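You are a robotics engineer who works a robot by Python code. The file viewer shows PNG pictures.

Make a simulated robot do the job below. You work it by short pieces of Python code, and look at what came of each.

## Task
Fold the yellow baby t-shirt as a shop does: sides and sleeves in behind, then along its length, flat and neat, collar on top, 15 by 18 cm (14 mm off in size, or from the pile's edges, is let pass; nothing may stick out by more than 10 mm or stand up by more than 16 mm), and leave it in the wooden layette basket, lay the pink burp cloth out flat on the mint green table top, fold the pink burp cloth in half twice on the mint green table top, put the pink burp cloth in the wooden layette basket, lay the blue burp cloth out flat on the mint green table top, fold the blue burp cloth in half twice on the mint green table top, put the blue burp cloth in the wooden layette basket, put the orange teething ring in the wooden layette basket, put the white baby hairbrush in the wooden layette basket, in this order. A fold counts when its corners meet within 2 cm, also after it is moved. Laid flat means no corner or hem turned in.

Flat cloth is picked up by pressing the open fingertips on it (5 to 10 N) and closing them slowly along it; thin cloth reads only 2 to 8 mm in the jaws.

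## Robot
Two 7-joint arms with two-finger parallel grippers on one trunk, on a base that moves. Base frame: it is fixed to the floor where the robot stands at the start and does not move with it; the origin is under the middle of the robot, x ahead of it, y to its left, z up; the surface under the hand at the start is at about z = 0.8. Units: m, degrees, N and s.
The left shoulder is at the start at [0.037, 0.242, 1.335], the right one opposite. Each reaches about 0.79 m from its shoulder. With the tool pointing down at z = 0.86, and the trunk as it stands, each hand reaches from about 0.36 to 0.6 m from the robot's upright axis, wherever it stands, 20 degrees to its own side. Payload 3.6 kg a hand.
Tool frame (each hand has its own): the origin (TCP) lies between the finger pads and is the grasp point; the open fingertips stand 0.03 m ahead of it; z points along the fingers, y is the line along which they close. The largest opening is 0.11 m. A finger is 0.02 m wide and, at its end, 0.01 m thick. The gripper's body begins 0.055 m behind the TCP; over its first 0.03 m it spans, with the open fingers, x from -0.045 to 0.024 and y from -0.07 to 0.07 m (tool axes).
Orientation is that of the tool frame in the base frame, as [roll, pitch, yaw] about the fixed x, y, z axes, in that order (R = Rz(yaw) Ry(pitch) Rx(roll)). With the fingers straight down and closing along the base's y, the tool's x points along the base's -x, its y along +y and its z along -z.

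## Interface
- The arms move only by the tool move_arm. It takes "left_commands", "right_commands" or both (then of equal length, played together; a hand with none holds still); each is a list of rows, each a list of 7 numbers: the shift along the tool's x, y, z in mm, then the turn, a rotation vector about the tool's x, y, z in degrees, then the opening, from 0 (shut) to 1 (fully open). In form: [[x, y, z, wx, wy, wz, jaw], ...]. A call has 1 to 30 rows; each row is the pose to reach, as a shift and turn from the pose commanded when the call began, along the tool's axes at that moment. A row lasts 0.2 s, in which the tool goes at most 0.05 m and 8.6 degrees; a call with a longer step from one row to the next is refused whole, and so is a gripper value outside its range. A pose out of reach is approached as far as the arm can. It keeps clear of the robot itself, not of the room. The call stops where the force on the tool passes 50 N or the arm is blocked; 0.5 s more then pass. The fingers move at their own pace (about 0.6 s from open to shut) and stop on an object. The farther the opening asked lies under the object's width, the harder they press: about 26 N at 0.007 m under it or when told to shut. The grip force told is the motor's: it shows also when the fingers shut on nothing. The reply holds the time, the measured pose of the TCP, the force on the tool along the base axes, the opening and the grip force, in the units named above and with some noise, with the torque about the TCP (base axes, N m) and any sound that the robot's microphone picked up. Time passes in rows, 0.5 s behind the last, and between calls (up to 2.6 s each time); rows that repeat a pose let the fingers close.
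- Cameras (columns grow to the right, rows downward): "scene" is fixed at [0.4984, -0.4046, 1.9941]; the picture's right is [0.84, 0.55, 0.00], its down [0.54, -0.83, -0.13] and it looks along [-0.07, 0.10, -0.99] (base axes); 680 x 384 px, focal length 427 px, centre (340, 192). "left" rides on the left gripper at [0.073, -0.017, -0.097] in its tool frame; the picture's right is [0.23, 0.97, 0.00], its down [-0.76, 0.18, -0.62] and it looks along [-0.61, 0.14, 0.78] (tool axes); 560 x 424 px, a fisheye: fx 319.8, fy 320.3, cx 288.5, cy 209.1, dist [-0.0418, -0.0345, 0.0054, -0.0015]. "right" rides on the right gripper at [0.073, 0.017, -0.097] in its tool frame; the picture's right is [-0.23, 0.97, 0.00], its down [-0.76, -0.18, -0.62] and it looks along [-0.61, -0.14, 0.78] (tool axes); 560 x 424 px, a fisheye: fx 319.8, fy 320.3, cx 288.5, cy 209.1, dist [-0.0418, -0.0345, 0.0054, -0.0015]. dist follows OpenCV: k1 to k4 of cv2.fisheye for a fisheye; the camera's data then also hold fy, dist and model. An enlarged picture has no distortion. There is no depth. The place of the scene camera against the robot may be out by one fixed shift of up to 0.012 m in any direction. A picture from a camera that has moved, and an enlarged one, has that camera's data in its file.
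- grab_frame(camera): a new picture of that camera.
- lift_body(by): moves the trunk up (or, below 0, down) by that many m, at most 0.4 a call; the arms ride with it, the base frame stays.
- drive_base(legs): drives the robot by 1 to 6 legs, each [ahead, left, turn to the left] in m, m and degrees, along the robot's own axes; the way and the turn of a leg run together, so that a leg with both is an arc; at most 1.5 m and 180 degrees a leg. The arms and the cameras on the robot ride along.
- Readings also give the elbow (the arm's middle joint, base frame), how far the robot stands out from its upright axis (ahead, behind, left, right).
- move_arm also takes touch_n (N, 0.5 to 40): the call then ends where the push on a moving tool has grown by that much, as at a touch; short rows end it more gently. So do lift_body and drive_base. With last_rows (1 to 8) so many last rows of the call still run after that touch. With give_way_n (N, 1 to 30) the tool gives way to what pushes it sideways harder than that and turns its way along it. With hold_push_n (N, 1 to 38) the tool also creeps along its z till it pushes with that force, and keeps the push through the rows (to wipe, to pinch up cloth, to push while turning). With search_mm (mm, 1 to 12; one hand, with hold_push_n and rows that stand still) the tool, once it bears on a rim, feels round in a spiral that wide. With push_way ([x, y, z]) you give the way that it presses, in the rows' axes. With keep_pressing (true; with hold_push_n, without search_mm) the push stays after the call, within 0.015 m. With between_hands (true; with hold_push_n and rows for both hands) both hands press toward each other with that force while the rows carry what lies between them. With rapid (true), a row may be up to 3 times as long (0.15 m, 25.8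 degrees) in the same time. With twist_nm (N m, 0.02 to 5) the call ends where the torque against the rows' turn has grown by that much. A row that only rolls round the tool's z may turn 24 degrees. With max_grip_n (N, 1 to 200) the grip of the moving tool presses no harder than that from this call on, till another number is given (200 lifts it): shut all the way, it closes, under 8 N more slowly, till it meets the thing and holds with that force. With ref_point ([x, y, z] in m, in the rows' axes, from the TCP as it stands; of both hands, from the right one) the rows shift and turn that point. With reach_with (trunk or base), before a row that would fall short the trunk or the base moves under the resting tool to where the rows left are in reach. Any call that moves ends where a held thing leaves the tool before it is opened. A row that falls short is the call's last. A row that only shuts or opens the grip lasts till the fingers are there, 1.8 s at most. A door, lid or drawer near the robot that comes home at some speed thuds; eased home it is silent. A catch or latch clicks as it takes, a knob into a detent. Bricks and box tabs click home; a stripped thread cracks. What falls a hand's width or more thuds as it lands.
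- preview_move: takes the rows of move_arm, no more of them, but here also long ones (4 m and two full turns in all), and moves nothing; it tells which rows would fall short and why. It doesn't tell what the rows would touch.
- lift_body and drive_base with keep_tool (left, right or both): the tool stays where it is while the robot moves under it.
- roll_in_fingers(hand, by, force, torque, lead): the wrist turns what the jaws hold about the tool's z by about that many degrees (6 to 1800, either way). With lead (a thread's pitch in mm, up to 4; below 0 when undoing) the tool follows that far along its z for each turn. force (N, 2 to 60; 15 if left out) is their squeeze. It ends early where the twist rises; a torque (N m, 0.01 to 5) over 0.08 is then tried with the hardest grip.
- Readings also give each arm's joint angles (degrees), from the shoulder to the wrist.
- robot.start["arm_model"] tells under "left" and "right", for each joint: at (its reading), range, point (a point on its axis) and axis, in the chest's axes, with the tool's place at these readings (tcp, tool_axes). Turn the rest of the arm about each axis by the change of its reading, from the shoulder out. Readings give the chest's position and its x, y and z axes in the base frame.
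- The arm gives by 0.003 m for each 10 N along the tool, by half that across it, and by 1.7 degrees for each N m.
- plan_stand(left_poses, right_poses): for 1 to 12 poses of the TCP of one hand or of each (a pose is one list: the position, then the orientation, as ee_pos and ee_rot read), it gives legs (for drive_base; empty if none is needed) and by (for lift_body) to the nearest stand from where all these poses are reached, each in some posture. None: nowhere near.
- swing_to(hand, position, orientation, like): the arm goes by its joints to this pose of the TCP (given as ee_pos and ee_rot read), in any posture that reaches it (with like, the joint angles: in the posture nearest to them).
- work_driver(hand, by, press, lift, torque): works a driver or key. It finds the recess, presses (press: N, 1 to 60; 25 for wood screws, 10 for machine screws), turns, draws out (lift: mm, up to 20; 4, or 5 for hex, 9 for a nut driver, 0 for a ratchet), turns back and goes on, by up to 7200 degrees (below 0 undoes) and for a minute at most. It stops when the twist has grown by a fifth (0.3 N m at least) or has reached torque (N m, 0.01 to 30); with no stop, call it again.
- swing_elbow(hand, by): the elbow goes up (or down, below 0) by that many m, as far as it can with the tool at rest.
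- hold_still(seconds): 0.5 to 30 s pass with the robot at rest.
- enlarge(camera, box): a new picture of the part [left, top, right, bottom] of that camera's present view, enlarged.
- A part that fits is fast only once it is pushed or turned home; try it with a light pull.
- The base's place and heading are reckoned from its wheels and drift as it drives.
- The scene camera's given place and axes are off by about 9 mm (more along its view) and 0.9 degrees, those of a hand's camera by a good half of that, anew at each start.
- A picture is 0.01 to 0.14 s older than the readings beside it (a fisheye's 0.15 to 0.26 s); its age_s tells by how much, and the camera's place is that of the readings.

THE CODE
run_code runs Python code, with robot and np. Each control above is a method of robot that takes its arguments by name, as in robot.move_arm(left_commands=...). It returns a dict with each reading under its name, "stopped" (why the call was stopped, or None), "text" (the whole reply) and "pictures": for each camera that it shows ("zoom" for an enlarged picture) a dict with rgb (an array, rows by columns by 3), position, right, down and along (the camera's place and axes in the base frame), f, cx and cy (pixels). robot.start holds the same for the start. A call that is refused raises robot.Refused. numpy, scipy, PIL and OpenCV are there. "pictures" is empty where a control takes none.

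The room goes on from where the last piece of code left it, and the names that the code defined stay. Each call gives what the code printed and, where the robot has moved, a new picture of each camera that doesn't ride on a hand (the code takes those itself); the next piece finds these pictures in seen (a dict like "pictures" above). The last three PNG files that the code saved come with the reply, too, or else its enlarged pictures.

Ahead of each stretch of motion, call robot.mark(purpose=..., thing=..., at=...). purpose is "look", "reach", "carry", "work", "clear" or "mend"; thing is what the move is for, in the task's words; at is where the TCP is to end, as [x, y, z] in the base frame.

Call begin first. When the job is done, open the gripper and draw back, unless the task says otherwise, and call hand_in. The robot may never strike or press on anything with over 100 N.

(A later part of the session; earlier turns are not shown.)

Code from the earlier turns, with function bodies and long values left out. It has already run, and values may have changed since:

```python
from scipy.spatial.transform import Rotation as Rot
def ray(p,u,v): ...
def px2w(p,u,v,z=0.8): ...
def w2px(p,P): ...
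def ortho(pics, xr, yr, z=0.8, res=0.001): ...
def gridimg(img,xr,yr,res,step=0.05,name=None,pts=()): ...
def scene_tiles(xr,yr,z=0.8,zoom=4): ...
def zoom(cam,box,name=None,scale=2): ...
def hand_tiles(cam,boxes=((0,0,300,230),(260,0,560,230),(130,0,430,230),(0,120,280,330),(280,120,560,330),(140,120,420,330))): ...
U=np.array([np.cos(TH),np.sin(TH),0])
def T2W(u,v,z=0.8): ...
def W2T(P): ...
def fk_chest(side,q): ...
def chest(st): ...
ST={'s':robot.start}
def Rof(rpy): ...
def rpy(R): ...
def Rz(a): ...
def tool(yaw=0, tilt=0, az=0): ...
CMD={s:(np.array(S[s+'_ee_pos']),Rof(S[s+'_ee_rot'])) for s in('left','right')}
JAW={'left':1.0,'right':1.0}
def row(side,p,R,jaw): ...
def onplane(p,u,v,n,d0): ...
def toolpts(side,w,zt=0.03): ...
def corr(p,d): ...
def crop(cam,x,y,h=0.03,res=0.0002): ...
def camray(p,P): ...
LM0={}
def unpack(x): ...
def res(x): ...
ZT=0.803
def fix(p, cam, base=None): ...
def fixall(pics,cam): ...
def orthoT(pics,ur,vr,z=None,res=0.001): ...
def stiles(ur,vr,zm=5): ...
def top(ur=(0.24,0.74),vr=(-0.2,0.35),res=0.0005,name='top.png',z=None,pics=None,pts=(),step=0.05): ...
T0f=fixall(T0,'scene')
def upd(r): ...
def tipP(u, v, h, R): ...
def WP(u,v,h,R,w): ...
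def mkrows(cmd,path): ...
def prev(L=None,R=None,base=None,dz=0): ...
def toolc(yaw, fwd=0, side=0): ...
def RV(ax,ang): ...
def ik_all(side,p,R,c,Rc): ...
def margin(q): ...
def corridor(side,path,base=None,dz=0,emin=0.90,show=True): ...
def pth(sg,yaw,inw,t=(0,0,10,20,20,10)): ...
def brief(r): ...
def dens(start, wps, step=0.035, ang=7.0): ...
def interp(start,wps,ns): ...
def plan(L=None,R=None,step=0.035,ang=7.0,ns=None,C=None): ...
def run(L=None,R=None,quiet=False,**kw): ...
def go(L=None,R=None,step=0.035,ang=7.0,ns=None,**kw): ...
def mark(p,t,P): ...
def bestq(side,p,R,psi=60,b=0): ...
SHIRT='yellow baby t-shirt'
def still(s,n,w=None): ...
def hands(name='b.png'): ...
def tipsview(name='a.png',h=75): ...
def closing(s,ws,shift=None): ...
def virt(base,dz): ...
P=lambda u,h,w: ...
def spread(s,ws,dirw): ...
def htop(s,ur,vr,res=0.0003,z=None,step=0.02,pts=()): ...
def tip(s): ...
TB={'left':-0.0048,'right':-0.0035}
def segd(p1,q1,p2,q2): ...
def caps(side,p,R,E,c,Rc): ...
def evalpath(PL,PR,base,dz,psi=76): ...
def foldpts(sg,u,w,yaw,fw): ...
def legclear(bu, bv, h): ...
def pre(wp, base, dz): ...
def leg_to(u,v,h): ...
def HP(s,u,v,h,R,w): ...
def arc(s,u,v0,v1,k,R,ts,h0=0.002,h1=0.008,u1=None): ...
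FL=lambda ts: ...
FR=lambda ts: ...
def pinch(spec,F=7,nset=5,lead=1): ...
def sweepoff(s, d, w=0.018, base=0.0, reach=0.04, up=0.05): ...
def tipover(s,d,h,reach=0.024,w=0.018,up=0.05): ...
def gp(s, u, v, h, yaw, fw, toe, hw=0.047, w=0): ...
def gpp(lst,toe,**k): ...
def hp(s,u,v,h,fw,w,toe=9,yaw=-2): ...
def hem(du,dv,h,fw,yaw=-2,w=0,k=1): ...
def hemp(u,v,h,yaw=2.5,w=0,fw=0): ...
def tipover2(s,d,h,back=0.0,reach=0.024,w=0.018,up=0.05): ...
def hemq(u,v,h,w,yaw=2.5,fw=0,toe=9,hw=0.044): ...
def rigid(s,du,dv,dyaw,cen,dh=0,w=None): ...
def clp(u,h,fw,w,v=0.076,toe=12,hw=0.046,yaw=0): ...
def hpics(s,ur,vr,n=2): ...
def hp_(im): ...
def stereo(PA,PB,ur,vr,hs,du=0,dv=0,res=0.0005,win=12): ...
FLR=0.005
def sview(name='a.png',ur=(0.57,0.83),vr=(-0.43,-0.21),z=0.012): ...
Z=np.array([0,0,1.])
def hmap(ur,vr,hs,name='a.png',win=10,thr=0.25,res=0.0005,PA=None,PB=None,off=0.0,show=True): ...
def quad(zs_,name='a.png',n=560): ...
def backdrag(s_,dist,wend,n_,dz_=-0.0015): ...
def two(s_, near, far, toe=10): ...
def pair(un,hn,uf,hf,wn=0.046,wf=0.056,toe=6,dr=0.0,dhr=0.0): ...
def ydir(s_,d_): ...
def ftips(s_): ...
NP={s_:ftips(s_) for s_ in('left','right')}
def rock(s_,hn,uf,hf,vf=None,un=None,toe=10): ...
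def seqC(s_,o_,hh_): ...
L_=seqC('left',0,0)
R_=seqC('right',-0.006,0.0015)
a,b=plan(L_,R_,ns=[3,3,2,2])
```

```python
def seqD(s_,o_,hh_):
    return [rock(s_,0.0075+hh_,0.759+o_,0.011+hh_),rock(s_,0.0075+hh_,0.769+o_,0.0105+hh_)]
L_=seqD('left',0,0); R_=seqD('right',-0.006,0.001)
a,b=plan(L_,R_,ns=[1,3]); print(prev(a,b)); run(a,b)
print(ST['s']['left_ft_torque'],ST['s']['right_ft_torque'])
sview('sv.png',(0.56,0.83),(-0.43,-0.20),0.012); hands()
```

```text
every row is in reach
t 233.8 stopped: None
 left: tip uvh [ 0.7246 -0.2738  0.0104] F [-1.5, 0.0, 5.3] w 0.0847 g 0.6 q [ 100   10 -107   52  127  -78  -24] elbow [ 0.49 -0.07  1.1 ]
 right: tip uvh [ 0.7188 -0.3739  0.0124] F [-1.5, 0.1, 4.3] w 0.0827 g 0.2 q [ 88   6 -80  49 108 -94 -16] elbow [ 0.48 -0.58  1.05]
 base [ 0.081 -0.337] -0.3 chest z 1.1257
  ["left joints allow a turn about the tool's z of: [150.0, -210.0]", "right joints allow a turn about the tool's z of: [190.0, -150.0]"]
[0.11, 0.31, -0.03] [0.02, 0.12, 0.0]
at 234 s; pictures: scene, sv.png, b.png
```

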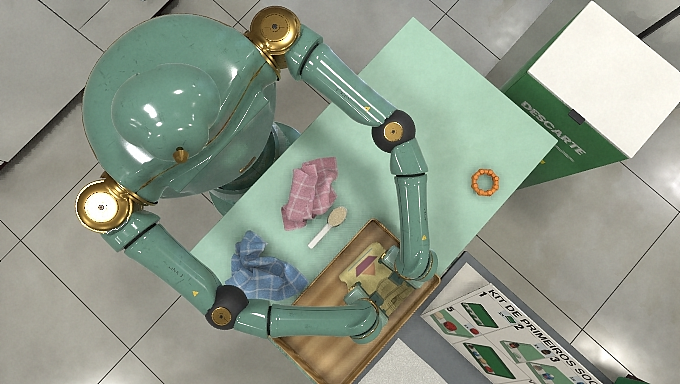

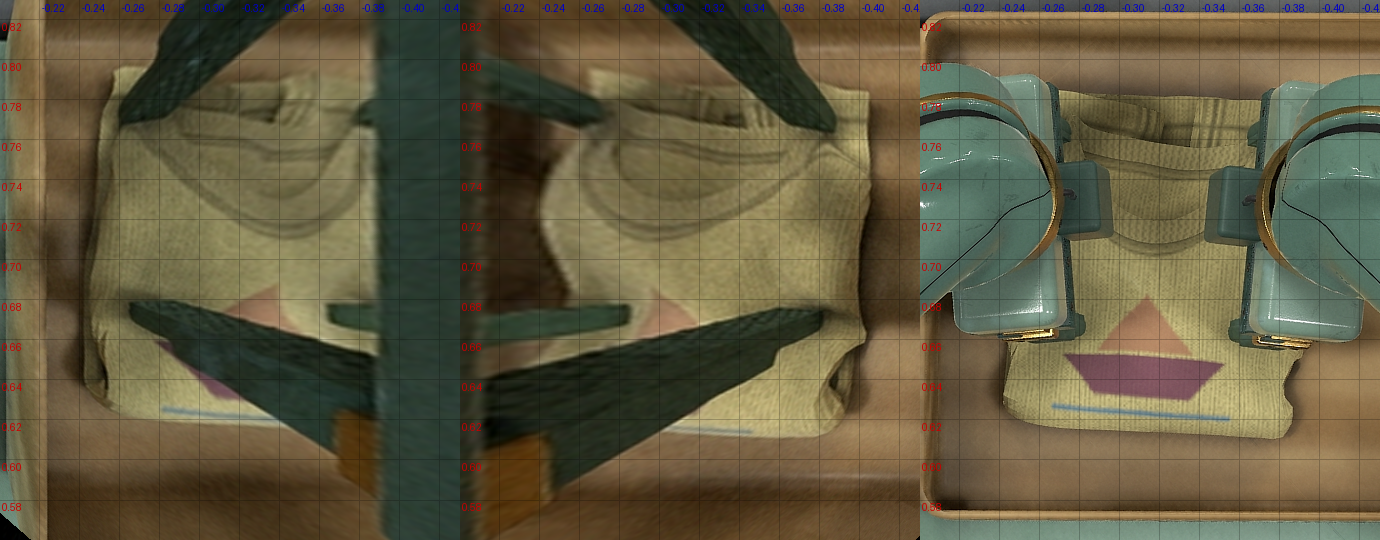

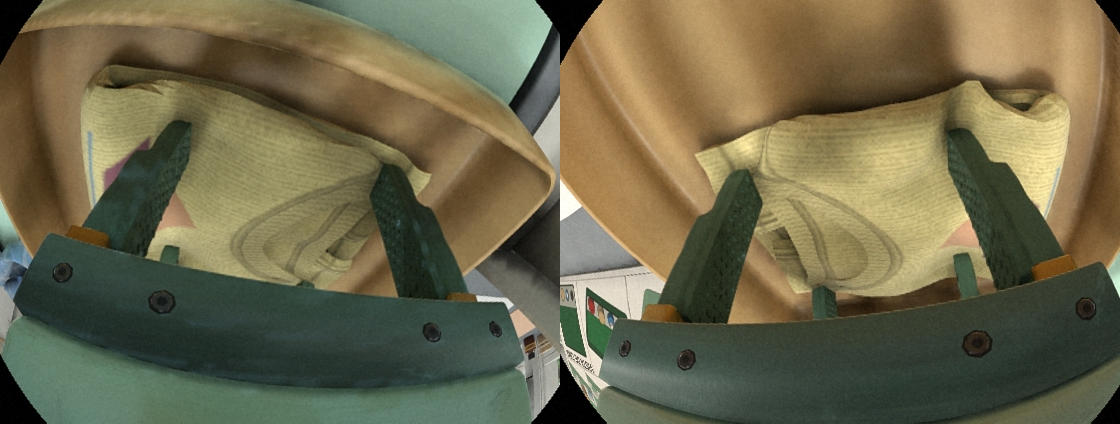

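```python
def seqE(s_,o_,hh_):
    return [rock(s_,0.010+hh_,0.762+o_,0.028),rock(s_,0.0125+hh_,0.718+o_,0.029),rock(s_,0.0105+hh_,0.703+o_,0.0175+hh_),rock(s_,0.0085+hh_,0.718+o_,0.0125+hh_),rock(s_,0.0075+hh_,0.745+o_,0.012+hh_),rock(s_,0.0075+hh_,0.768+o_,0.0115+hh_)]
L_=seqE('left',0,0); R_=seqE('right',-0.006,0.001)
a,b=plan(L_,R_,ns=[2,4,2,2,3,3]); print(prev(a,b))
print([round(np.degrees(np.linalg.norm(Rot.from_matrix(a[i_][1].T@a[i_+1][1]).as_rotvec())),1) for i_ in range(len(a)-1)])
mark('work',SHIRT,L_[-1][0]); run(a,b)
print(ST['s']['left_ft_torque'],ST['s']['right_ft_torque'])
sview('sv.png',(0.56,0.83),(-0.43,-0.20),0.012); hands()
```

```text
every row is in reach
[np.float64(5.3), np.float64(2.9), np.float64(2.9), np.float64(2.9), np.float64(2.9), np.float64(3.2), np.float64(3.2), np.float64(5.7), np.float64(5.7), np.float64(0.7), np.float64(0.7), np.float64(0.7), np.float64(0.5), np.float64(0.5), np.float64(0.5)]
t 238.0 stopped: None
 left: tip uvh [ 0.7232 -0.2745  0.01  ] F [-1.9, 0.0, 8.1] w 0.0834 g 0.9 q [ 101   10 -110   52  129  -76  -24] elbow [ 0.49 -0.07  1.11]
 right: tip uvh [ 0.7171 -0.3738  0.012 ] F [-1.7, 0.0, 6.0] w 0.0839 g 0.6 q [ 89   6 -82  51 108 -93 -16] elbow [ 0.48 -0.59  1.06]
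 base [ 0.081 -0.337] -0.3 chest z 1.1263
  ["left joints allow a turn about the tool's z of: [150.0, -210.0]", "right joints allow a turn about the tool's z of: [210.0, -150.0]"]
[0.1, 0.51, -0.02] [0.06, 0.27, 0.02]
at 241 s; pictures: scene, sv.png, b.png
```

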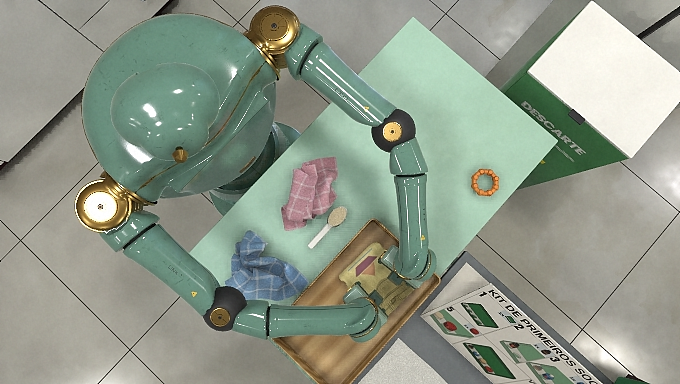

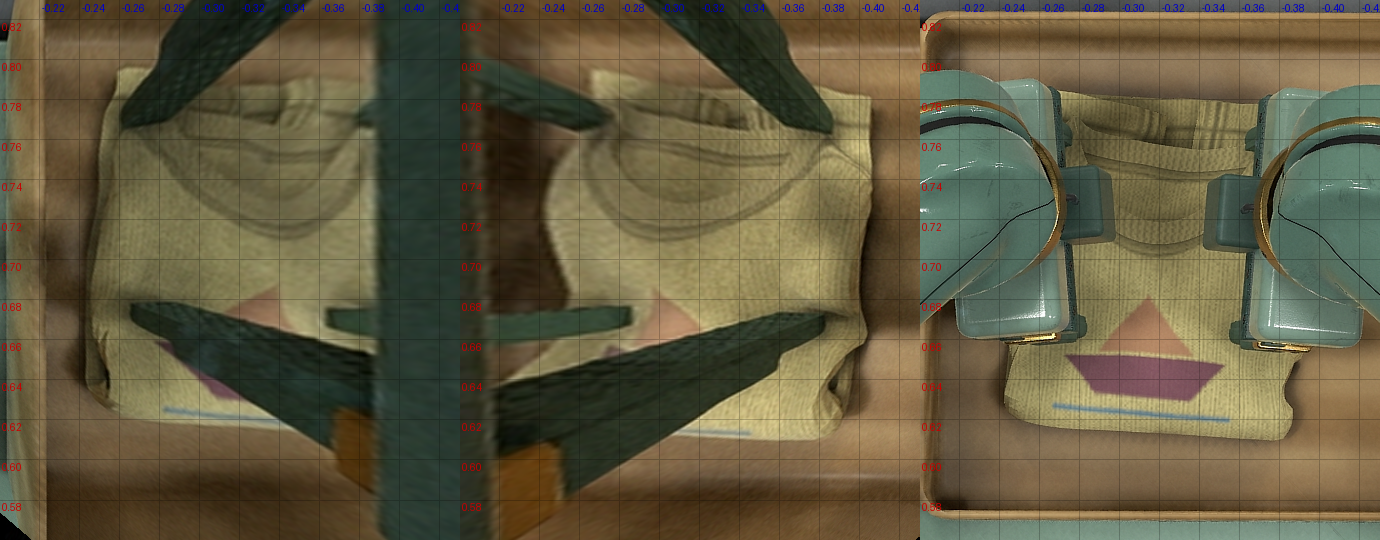

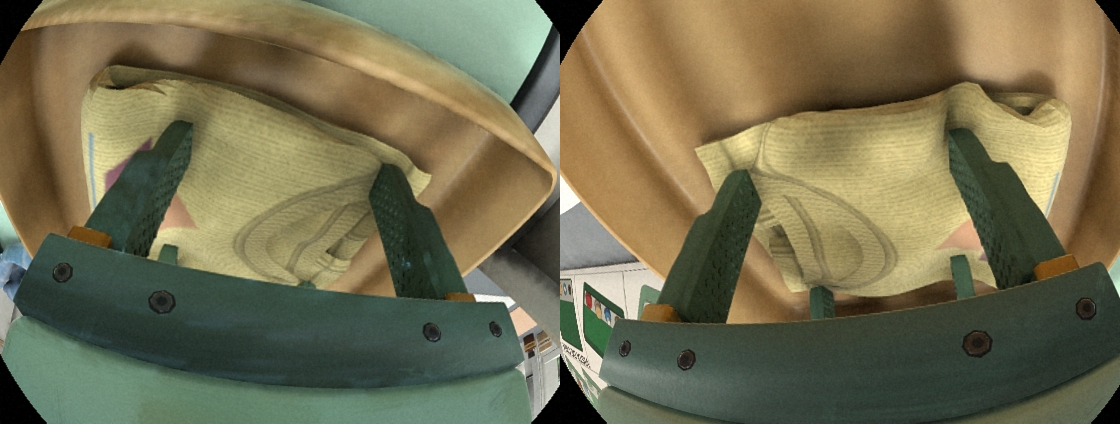

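```python
print(type(T0f),len(T0f)); print(LM0 if not isinstance(LM0,np.ndarray) else LM0.round(3))
ur=(0.25,0.75); vr=(-0.17,0.33)
gridimg(orthoT(T0f,ur,vr,ZT,0.0005),ur,vr,0.0005,step=0.02,name='a.png')
```

```text
<class 'list'> 16
{0: array([0.3453, 0.157 , 0.8   ]), 1: array([ 0.3013, -0.1137,  0.8   ]), 2: array([ 0.5503, -0.2402,  0.8   ]), 3: array([ 0.5072, -0.1497,  0.8   ]), 4: array([ 0.349, -0.2  ,  0.8  ]), 5: array([ 0.3473, -0.4537,  0.8   ]), 6: array([0.3093, 0.2798, 0.8   ])}
at 241 s; pictures: a.png
```

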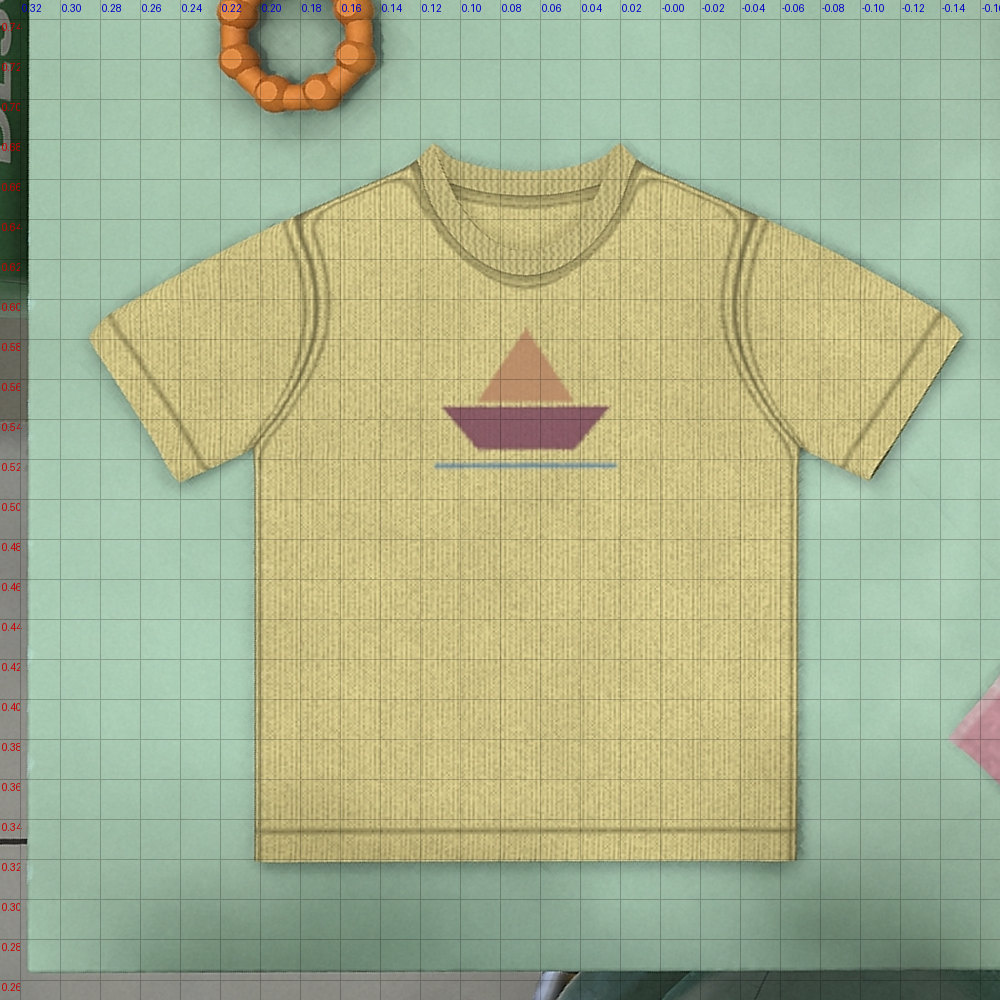

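```python
def pr2(un,hn,uf,hf,vcn=-0.321,wn=0.044,dr=-0.007,dhr=0.0012,toe=10):
    out_=[]
    for s_,sg_,o_,hh_ in(('left',1,0,0),('right',-1,dr,dhr)):
        vn_=vcn+sg_*wn; vf_=vn_+(uf-un)*(-0.05+sg_*0.05)
        out_.append(two(s_,(un+o_,vn_,FLR+hn+hh_),(uf+o_,vf_,FLR+hf+hh_),toe))
    return out_
S_=[pr2(0.678,0.038,0.760,0.042),pr2(0.642,0.036,0.668,0.044),pr2(0.645,0.019,0.670,0.026),pr2(0.648,0.0095,0.673,0.017)]
a,b=plan([x_[0] for x_ in S_],[x_[1] for x_ in S_],ns=[1,3,1,2]); print(prev(a,b))
mark('work',SHIRT,S_[-1][0][0]); run(a,b)
print(ST['s']['left_ft_torque'],ST['s']['right_ft_torque'])
sview('sv.png',(0.56,0.83),(-0.43,-0.20),0.012); hands()
```

```text
every row is in reach
t 242.7 stopped: None
 left: tip uvh [ 0.6619 -0.2768  0.013 ] F [-2.0, 0.5, 8.2] w 0.0198 g 0.1 q [ 110   21 -120   92   96  -56    0] elbow [ 0.47 -0.01  1.15]
 right: tip uvh [ 0.6539 -0.3665  0.0152] F [-1.3, 0.3, 3.8] w 0.0218 g 0.0 q [ 89  20 -90  90  88 -86  12] elbow [ 0.46 -0.66  1.05]
 base [ 0.081 -0.337] -0.3 chest z 1.1261
  ["left joints allow a turn about the tool's z of: [170.0, -180.0]", "right joints allow a turn about the tool's z of: [160.0, -180.0]"]
[0.11, 0.14, 0.01] [-0.01, 0.0, -0.01]
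at 243 s; pictures: scene, sv.png, b.png
```

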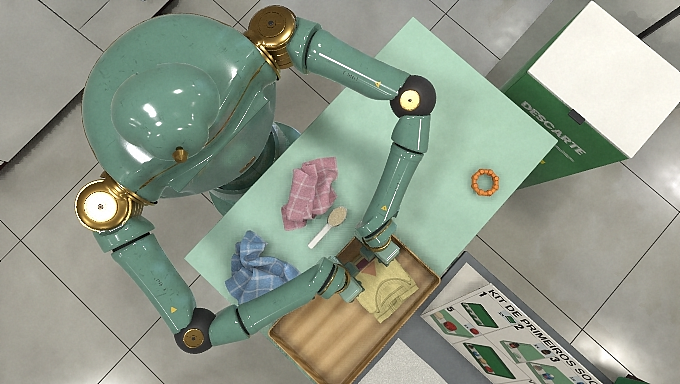

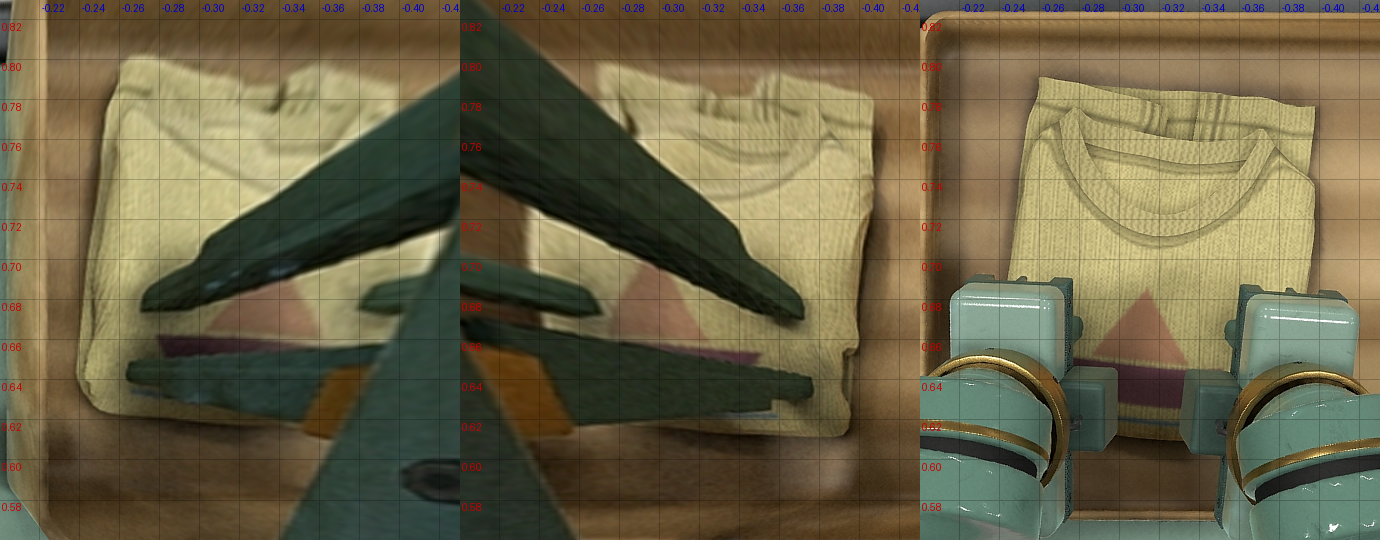

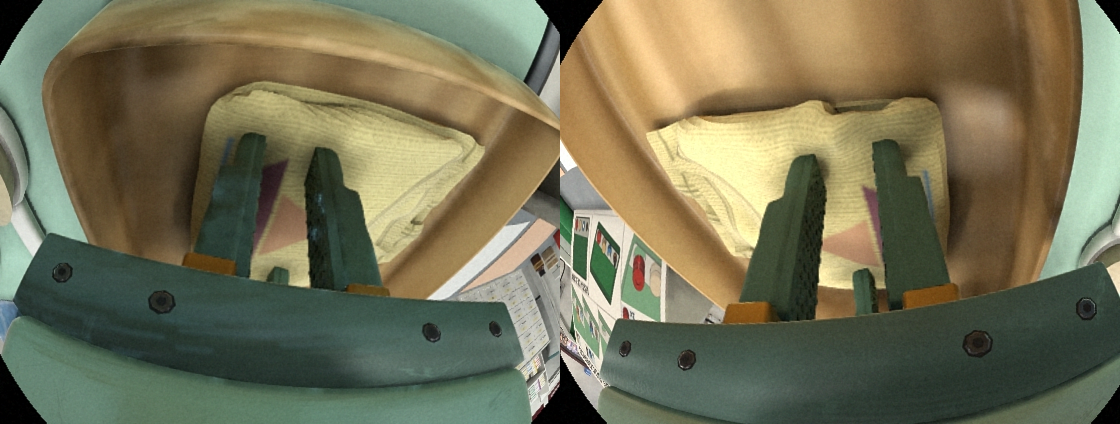

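```python
S_=[pr2(0.648,0.0080,0.684,0.0125,dhr=0.0003),pr2(0.648,0.0073,0.710,0.0115,dhr=0.0003),pr2(0.648,0.0070,0.757,0.0115,dhr=0.0003)]
a,b=plan([x_[0] for x_ in S_],[x_[1] for x_ in S_],ns=[2,3,5]); print(prev(a,b))
mark('work',SHIRT,S_[-1][0][0]); run(a,b)
print(ST['s']['left_ft_torque'],ST['s']['right_ft_torque'])
sview('sv.png',(0.56,0.83),(-0.43,-0.20),0.012); hands()
```

```text
every row is in reach
t 245.3 stopped: None
 left: tip uvh [ 0.7021 -0.2766  0.0094] F [-2.1, 0.0, 8.6] w 0.1031 g 1.4 q [ 103   12 -112   60  130  -74  -26] elbow [ 0.49 -0.06  1.12]
 right: tip uvh [ 0.6952 -0.3697  0.011 ] F [-1.8, 0.0, 4.6] w 0.1054 g 0.1 q [ 89  10 -85  60 109 -92  -8] elbow [ 0.48 -0.6   1.06]
 base [ 0.081 -0.337] -0.3 chest z 1.126
  ["left joints allow a turn about the tool's z of: [150.0, -210.0]", "right joints allow a turn about the tool's z of: [210.0, -160.0]"]
[0.18, 0.52, -0.01] [0.06, 0.17, 0.0]
at 245 s; pictures: scene, sv.png, b.png
```

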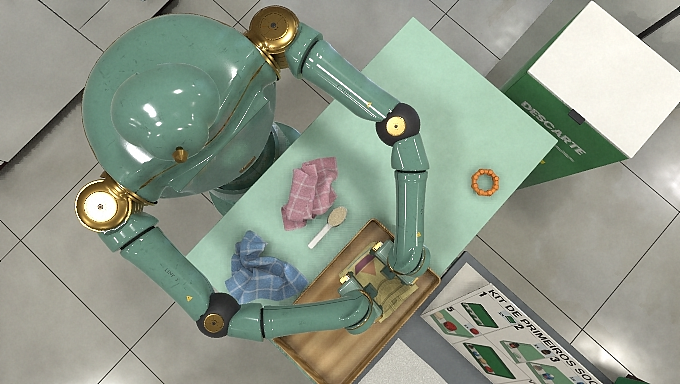

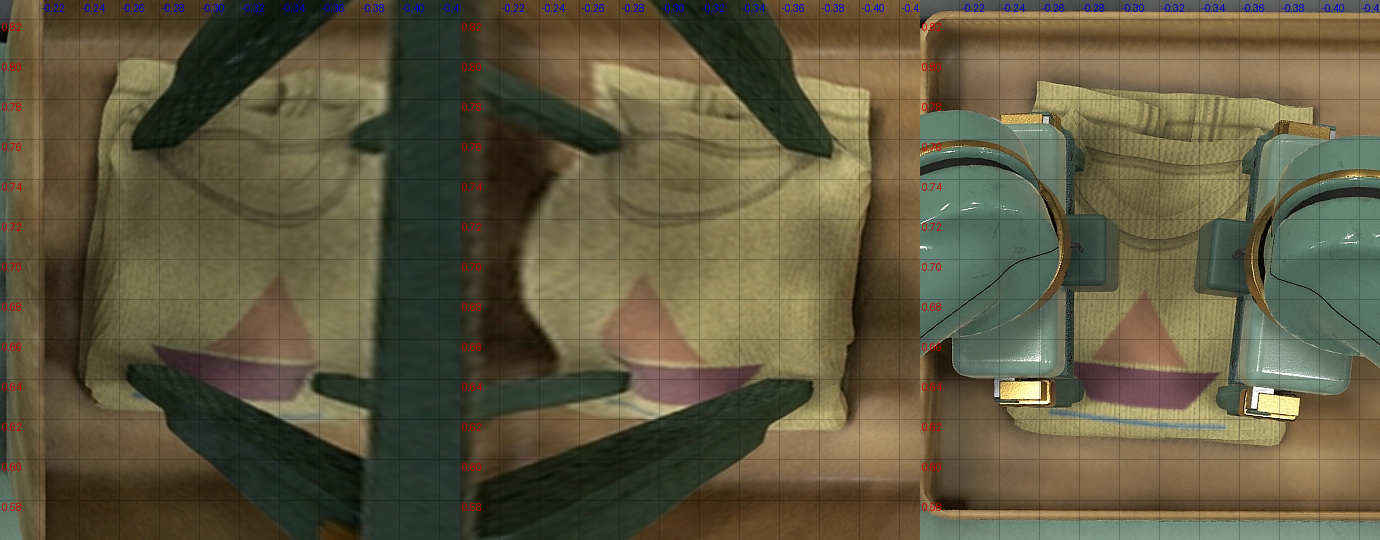

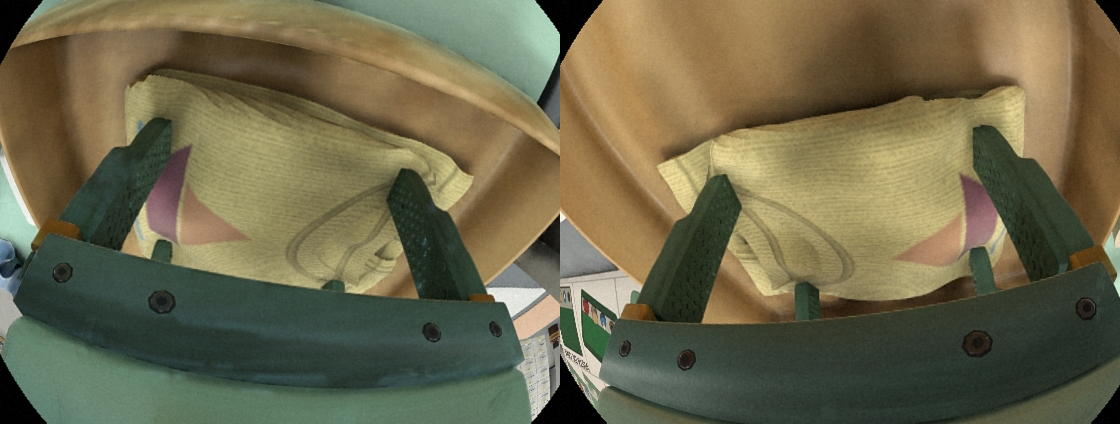

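```python
def pat(un,hn,uf,hf,dv,wn=0.0375,toe=10):
    out_=[]
    for s_,sg_,hh_ in(('left',1,0),('right',-1,0.0003)):
        v_=-0.320+dv+sg_*wn; o_=0.07*(v_+0.320)
        out_.append(two(s_,(un+o_,v_,FLR+hn+hh_),(uf+o_,v_-0.06*(uf-un),FLR+hf+hh_),toe))
    return out_
P0_=[(CMD[s_][0]+0.032*Z,CMD[s_][1],JAW[s_]) for s_ in('left','right')]
P1_=pat(0.631,0.052,0.697,0.054,0.022)
a,b=plan([P0_[0],P1_[0]],[P0_[1],P1_[1]],ns=[1,3]); print(prev(a,b))
mark('work',SHIRT,P1_[0][0]); run(a,b)
sview('sv.png',(0.56,0.83),(-0.43,-0.20),0.012)
Hm,Sc=hmap((0.59,0.81),(-0.42,-0.22),np.arange(-0.002,0.045,0.001),thr=0.35)
hands()
```

```text
every row is in reach
!!  left off by 0.0045
t 246.6 stopped: None
 left: tip uvh [ 0.6694 -0.2625  0.0488] F [0.1, -0.3, -0.2] w 0.062 g 0.1 q [ 109   20 -112   76  128  -75  -21] elbow [ 0.48 -0.02  1.15]
 right: tip uvh [ 0.6646 -0.338   0.0529] F [-0.7, -0.1, 1.1] w 0.0626 g 0.0 q [ 93  10 -85  70 112 -96   1] elbow [ 0.48 -0.61  1.08]
 base [ 0.081 -0.337] -0.3 chest z 1.1256
  ["left joints allow a turn about the tool's z of: [160.0, -210.0]", "right joints allow a turn about the tool's z of: [200.0, -180.0]"]
du -0.002 0.191
     -23 -24 -25 -26 -27 -28 -29 -30 -31 -32 -33 -34 -35 -36 -37 -38 -39 -40 -41
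0.80   .   .   .   .   .   .  13  13  32  32  -1   .   .   .   .   .   .   .   .
0.79   .   .   .   .   .   .  14  14  17   .   .   .   .   .   .   .   .   .   .
0.78   .   .   .   .   .   3   .  17  18   .   .   .   .   .   .   .   .   .   .
0.77   .   .   .  44   .   .   1   .   .   .   .   .   .   .   .   .   .   .   .
0.76   .   .   .   .   .   .   1   0   .   .   .   .   .   .   .   .   .   .   .
0.75   .   .   .  32   .   .   .   .   .   .   .   .   .   .   .   .  15  40  40
0.74   .  12  12   .   .   .   .   .   .   .   .   3   3   4   .   .   .   .  39
0.73  19  17  13   .   .   .   .   .   .   .   5   3   3   4   .   .   .  13  13
0.72   .  13  13   .   .   .   .   .   .   7   5  19  18  18   .   .   .  13   .
0.71   .  13  13   .   .   .   .   .   .   .  20   .   .   .   .   .   .   .   .
0.70  -2  14  14   .   .   .   .   .   .   .   .   0   .   .   .   .   .  37  37
0.69  24  14  14   .   .   .   .   .  25  26   .   .   .   .   .  41   .  37  37
0.68  14  14  14   .   .   .   .   .  25  25  25   .   .   .   .   .  37  37  37
0.67  14  14  14   .   .   .   .  28   .  25  26  11   .   .   .   .  37  37  37
0.66  14  14   .   .  23  24  28  37  37  42  29  29  28   .   .   .  36  36  36
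0.65  14  14  19   .  24  24  25  35  40  36  29  20  28  29   .   .  37  37  37
0.64  14   .  19  21   .  24  25  27  40   .  20  26  27  28   .   .  38  38  38
0.63   .   .   .   .   .  10  24   .   .  11  24  25  27  26   .   .  13  38   .
0.62   .   .  16   .   .   .   .   .   .   .   .   .   .   .   .   .   .   .   .
0.61   .   .   .   .   .   .   .   .   .   .   .   .   .   .  19  19   .   .  27
0.60   .   .   .   .   .   .   .   .   .   .   .   .   .   .   .   .   .   .  27
at 247 s; pictures: scene, sv.png, a.png, b.png
```

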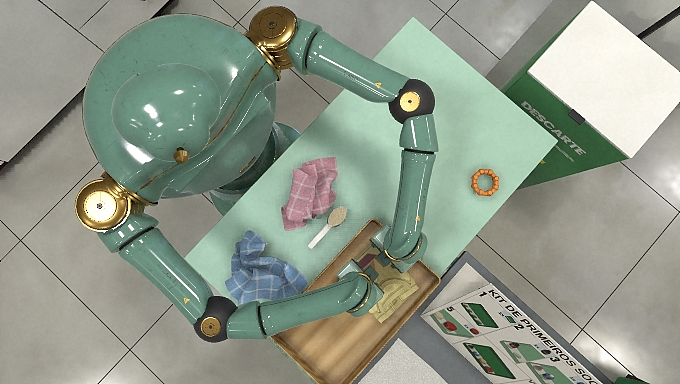

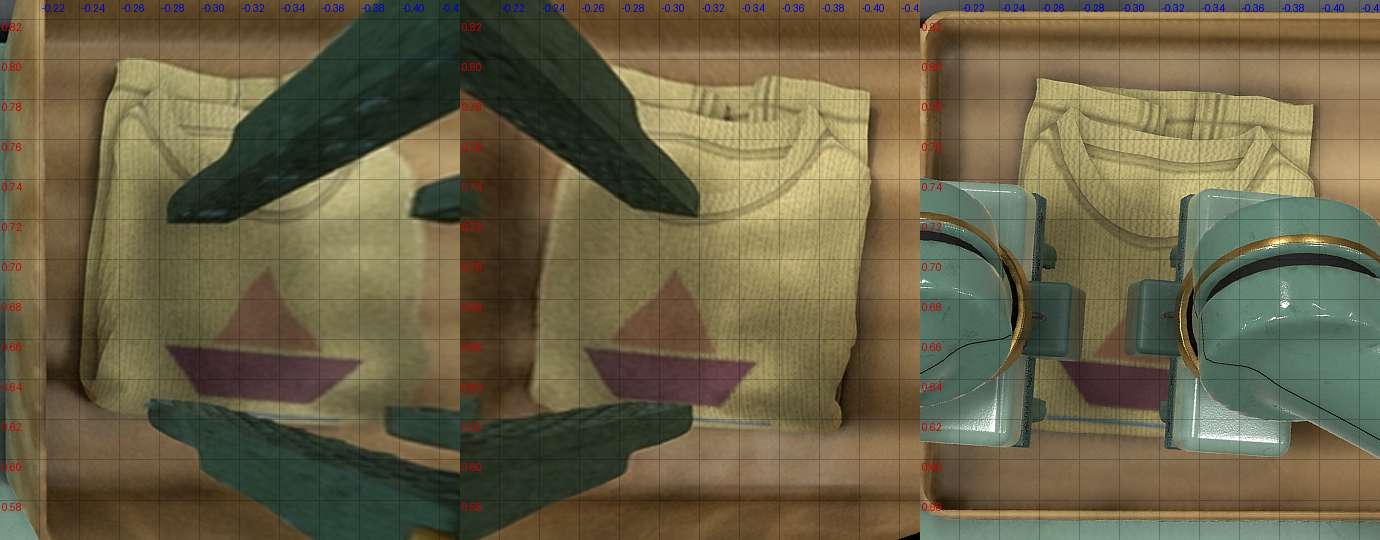

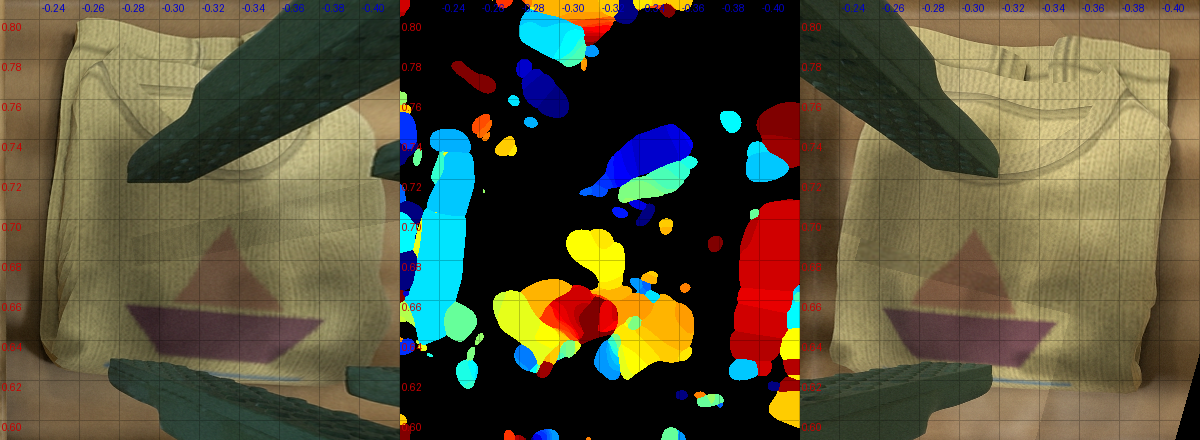

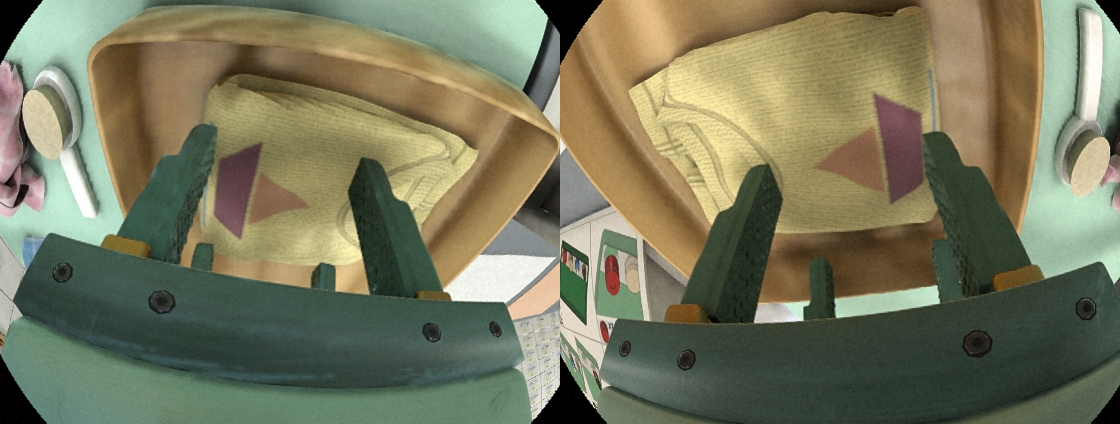

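```python
def pr3(un,hn,uf,hf,wn,wf,toe=13,vc=-0.320,sk=0.075,dhr=0.0003,sh=0.0):
    # packet axis is turned by sk (rad) to the right; points given in the packet's own axes about (0.62,vc)
    out_=[]
    for s_,sg_,hh_ in(('left',1,0),('right',-1,dhr)):
        q_=[(0.62+sh+(u_-0.62)+sk*sg_*w_,vc+sg_*w_-sk*(u_-0.62),FLR+h_+hh_) for u_,w_,h_ in((un,wn,hn),(uf,wf,hf))]
        out_.append(two(s_,q_[0],q_[1],toe))
    return out_
kw_=dict(vc=-0.316,sk=0.085)
S_=[pr3(0.637,0.034,0.735,0.035,0.034,0.046,**kw_),pr3(0.637,0.012,0.735,0.013,0.034,0.046,**kw_),pr3(0.637,0.007,0.735,0.0078,0.034,0.046,**kw_)]
a,b=plan([x_[0] for x_ in S_],[x_[1] for x_ in S_],ns=[2,2,2]); print(prev(a,b))
mark('work',SHIRT,S_[-1][0][0]); run(a,b)
print(ST['s']['left_ft_torque'],ST['s']['right_ft_torque'])
sview('sv.png',(0.56,0.83),(-0.43,-0.20),0.012)
```

```text
every row is in reach
t 248.0 stopped: None
 left: tip uvh [ 0.6895 -0.2819  0.0097] F [0.6, -0.1, 3.3] w 0.0949 g 0.1 q [ 103   14 -112   64  129  -72  -23] elbow [ 0.48 -0.05  1.12]
 right: tip uvh [ 0.6822 -0.3615  0.0103] F [-0.2, -0.5, 4.9] w 0.0946 g 0.2 q [ 88  12 -84  66 108 -90   0] elbow [ 0.47 -0.62  1.05]
 base [ 0.081 -0.337] -0.3 chest z 1.1261
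  ["left joints allow a turn about the tool's z of: [160.0, -210.0]", "right joints allow a turn about the tool's z of: [200.0, -170.0]"]
[0.05, 0.08, -0.02] [0.04, 0.1, 0.0]
at 248 s; pictures: scene, sv.png
```

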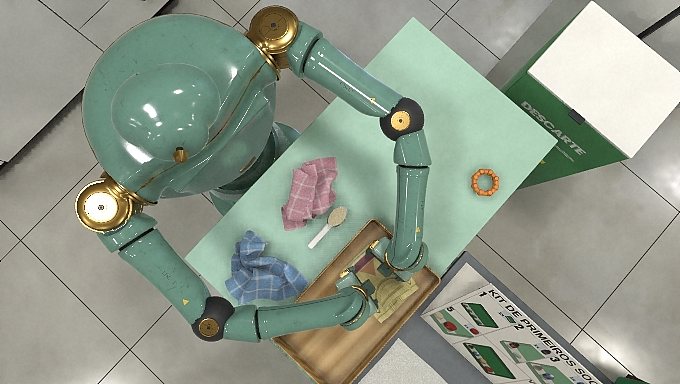

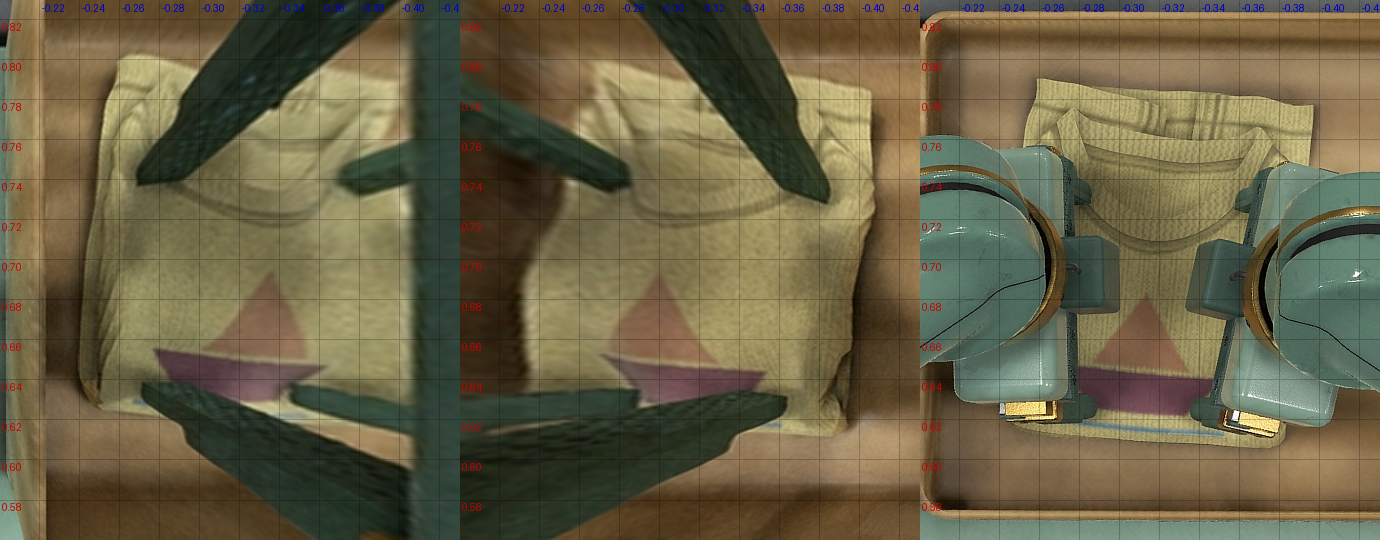

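```python
S_=[pr3(0.637,0.0064,0.735,0.0064,0.034,0.046,**kw_),pr3(0.630,0.0064,0.742,0.0064,0.034,0.048,**kw_),pr3(0.630,0.0068,0.742,0.0068,0.034,0.048,vc=-0.319,sk=0.015,sh=-0.011)]
a,b=plan([x_[0] for x_ in S_],[x_[1] for x_ in S_],ns=[1,4,3]); print(prev(a,b))
mark('work',SHIRT,S_[-1][0][0]); run(a,b)
print(ST['s']['left_ft_torque'],ST['s']['right_ft_torque'])
sview('sv.png',(0.56,0.83),(-0.43,-0.20),0.012); hands()
```

```text
every row is in reach
t 250.3 stopped: None
 left: tip uvh [ 0.6764 -0.2791  0.0072] F [0.9, -1.3, 5.3] w 0.1091 g 0.6 q [ 104   17 -113   71  126  -68  -16] elbow [ 0.48 -0.03  1.12]
 right: tip uvh [ 0.6746 -0.3613  0.0084] F [0.3, -0.3, 3.1] w 0.1094 g 0.1 q [ 87  13 -83  67 109 -90  -3] elbow [ 0.47 -0.62  1.05]
 base [ 0.081 -0.337] -0.3 chest z 1.126
  ["left joints allow a turn about the tool's z of: [160.0, -210.0]", "right joints allow a turn about the tool's z of: [210.0, -170.0]"]
[-0.01, -0.32, -0.06] [0.0, -0.04, -0.02]
at 250 s; pictures: scene, sv.png, b.png
```

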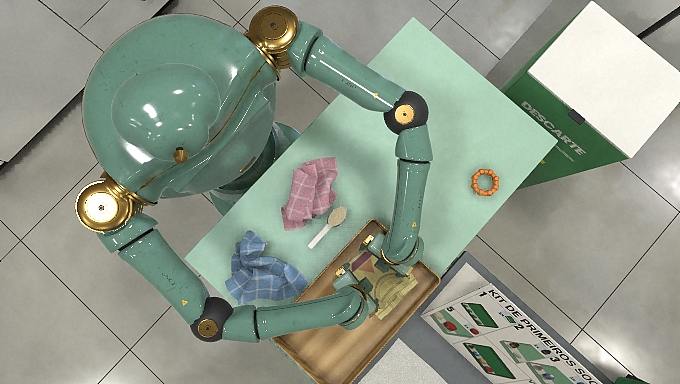

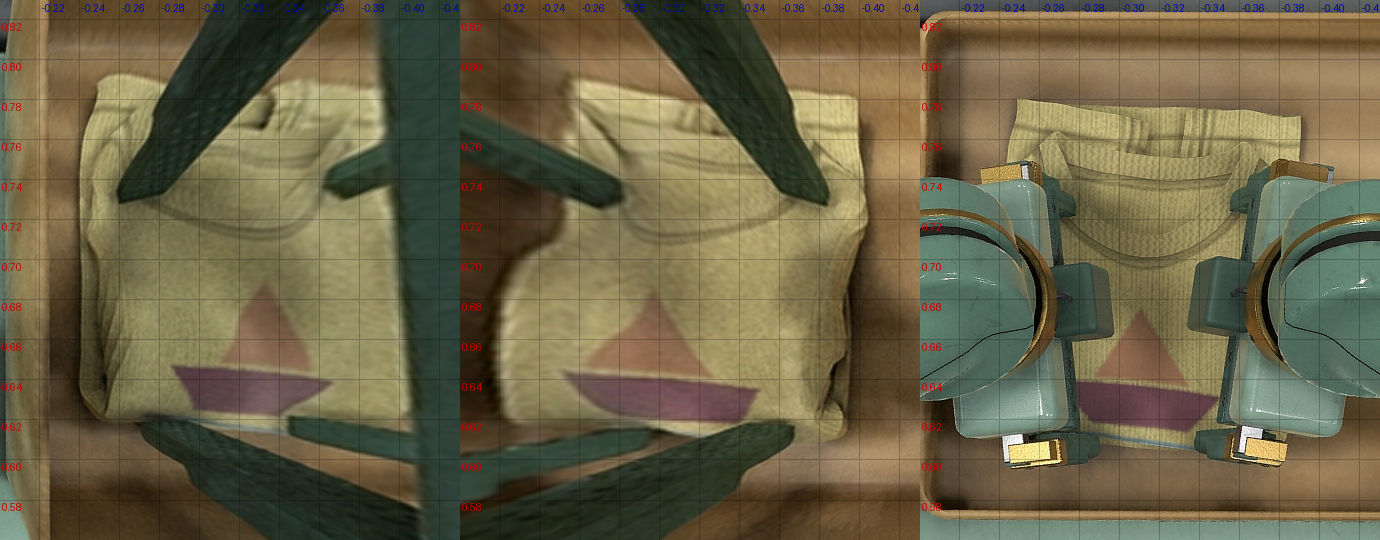

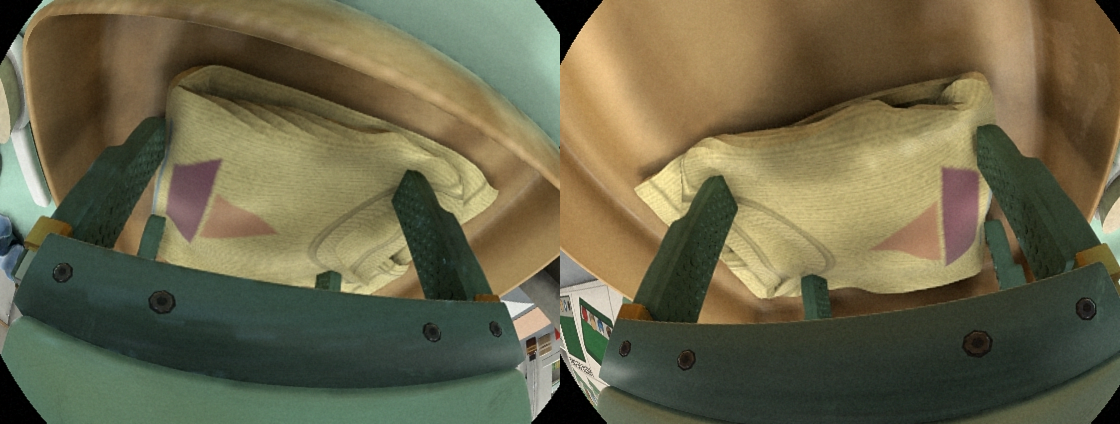

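```python
kw_=dict(vc=-0.316,sk=0.05)
P0_=[(CMD[s_][0]+0.036*Z-0.003*U,CMD[s_][1],JAW[s_]) for s_ in('left','right')]
P1_=pr3(0.648,0.048,0.744,0.049,0.042,0.050,toe=10,**kw_)
a,b=plan([P0_[0],P1_[0]],[P0_[1],P1_[1]],ns=[2,2]); print(prev(a,b))
mark('work',SHIRT,P1_[0][0]); run(a,b)
sview('sv.png',(0.56,0.83),(-0.43,-0.20),0.012); hands()
```

```text
every row is in reach
t 251.7 stopped: None
 left: tip uvh [ 0.6976 -0.2739  0.0464] F [0.2, -0.5, -0.4] w 0.0926 g 0.0 q [ 107   13 -112   62  134  -79  -21] elbow [ 0.48 -0.05  1.14]
 right: tip uvh [ 0.6938 -0.3656  0.0491] F [-0.4, -0.2, 0.9] w 0.0926 g 0.0 q [ 92  10 -83  61 114 -98  -4] elbow [ 0.48 -0.61  1.07]
 base [ 0.081 -0.337] -0.3 chest z 1.126
  ["left joints allow a turn about the tool's z of: [160.0, -210.0]", "right joints allow a turn about the tool's z of: [200.0, -170.0]"]
at 252 s; pictures: scene, sv.png, b.png
```

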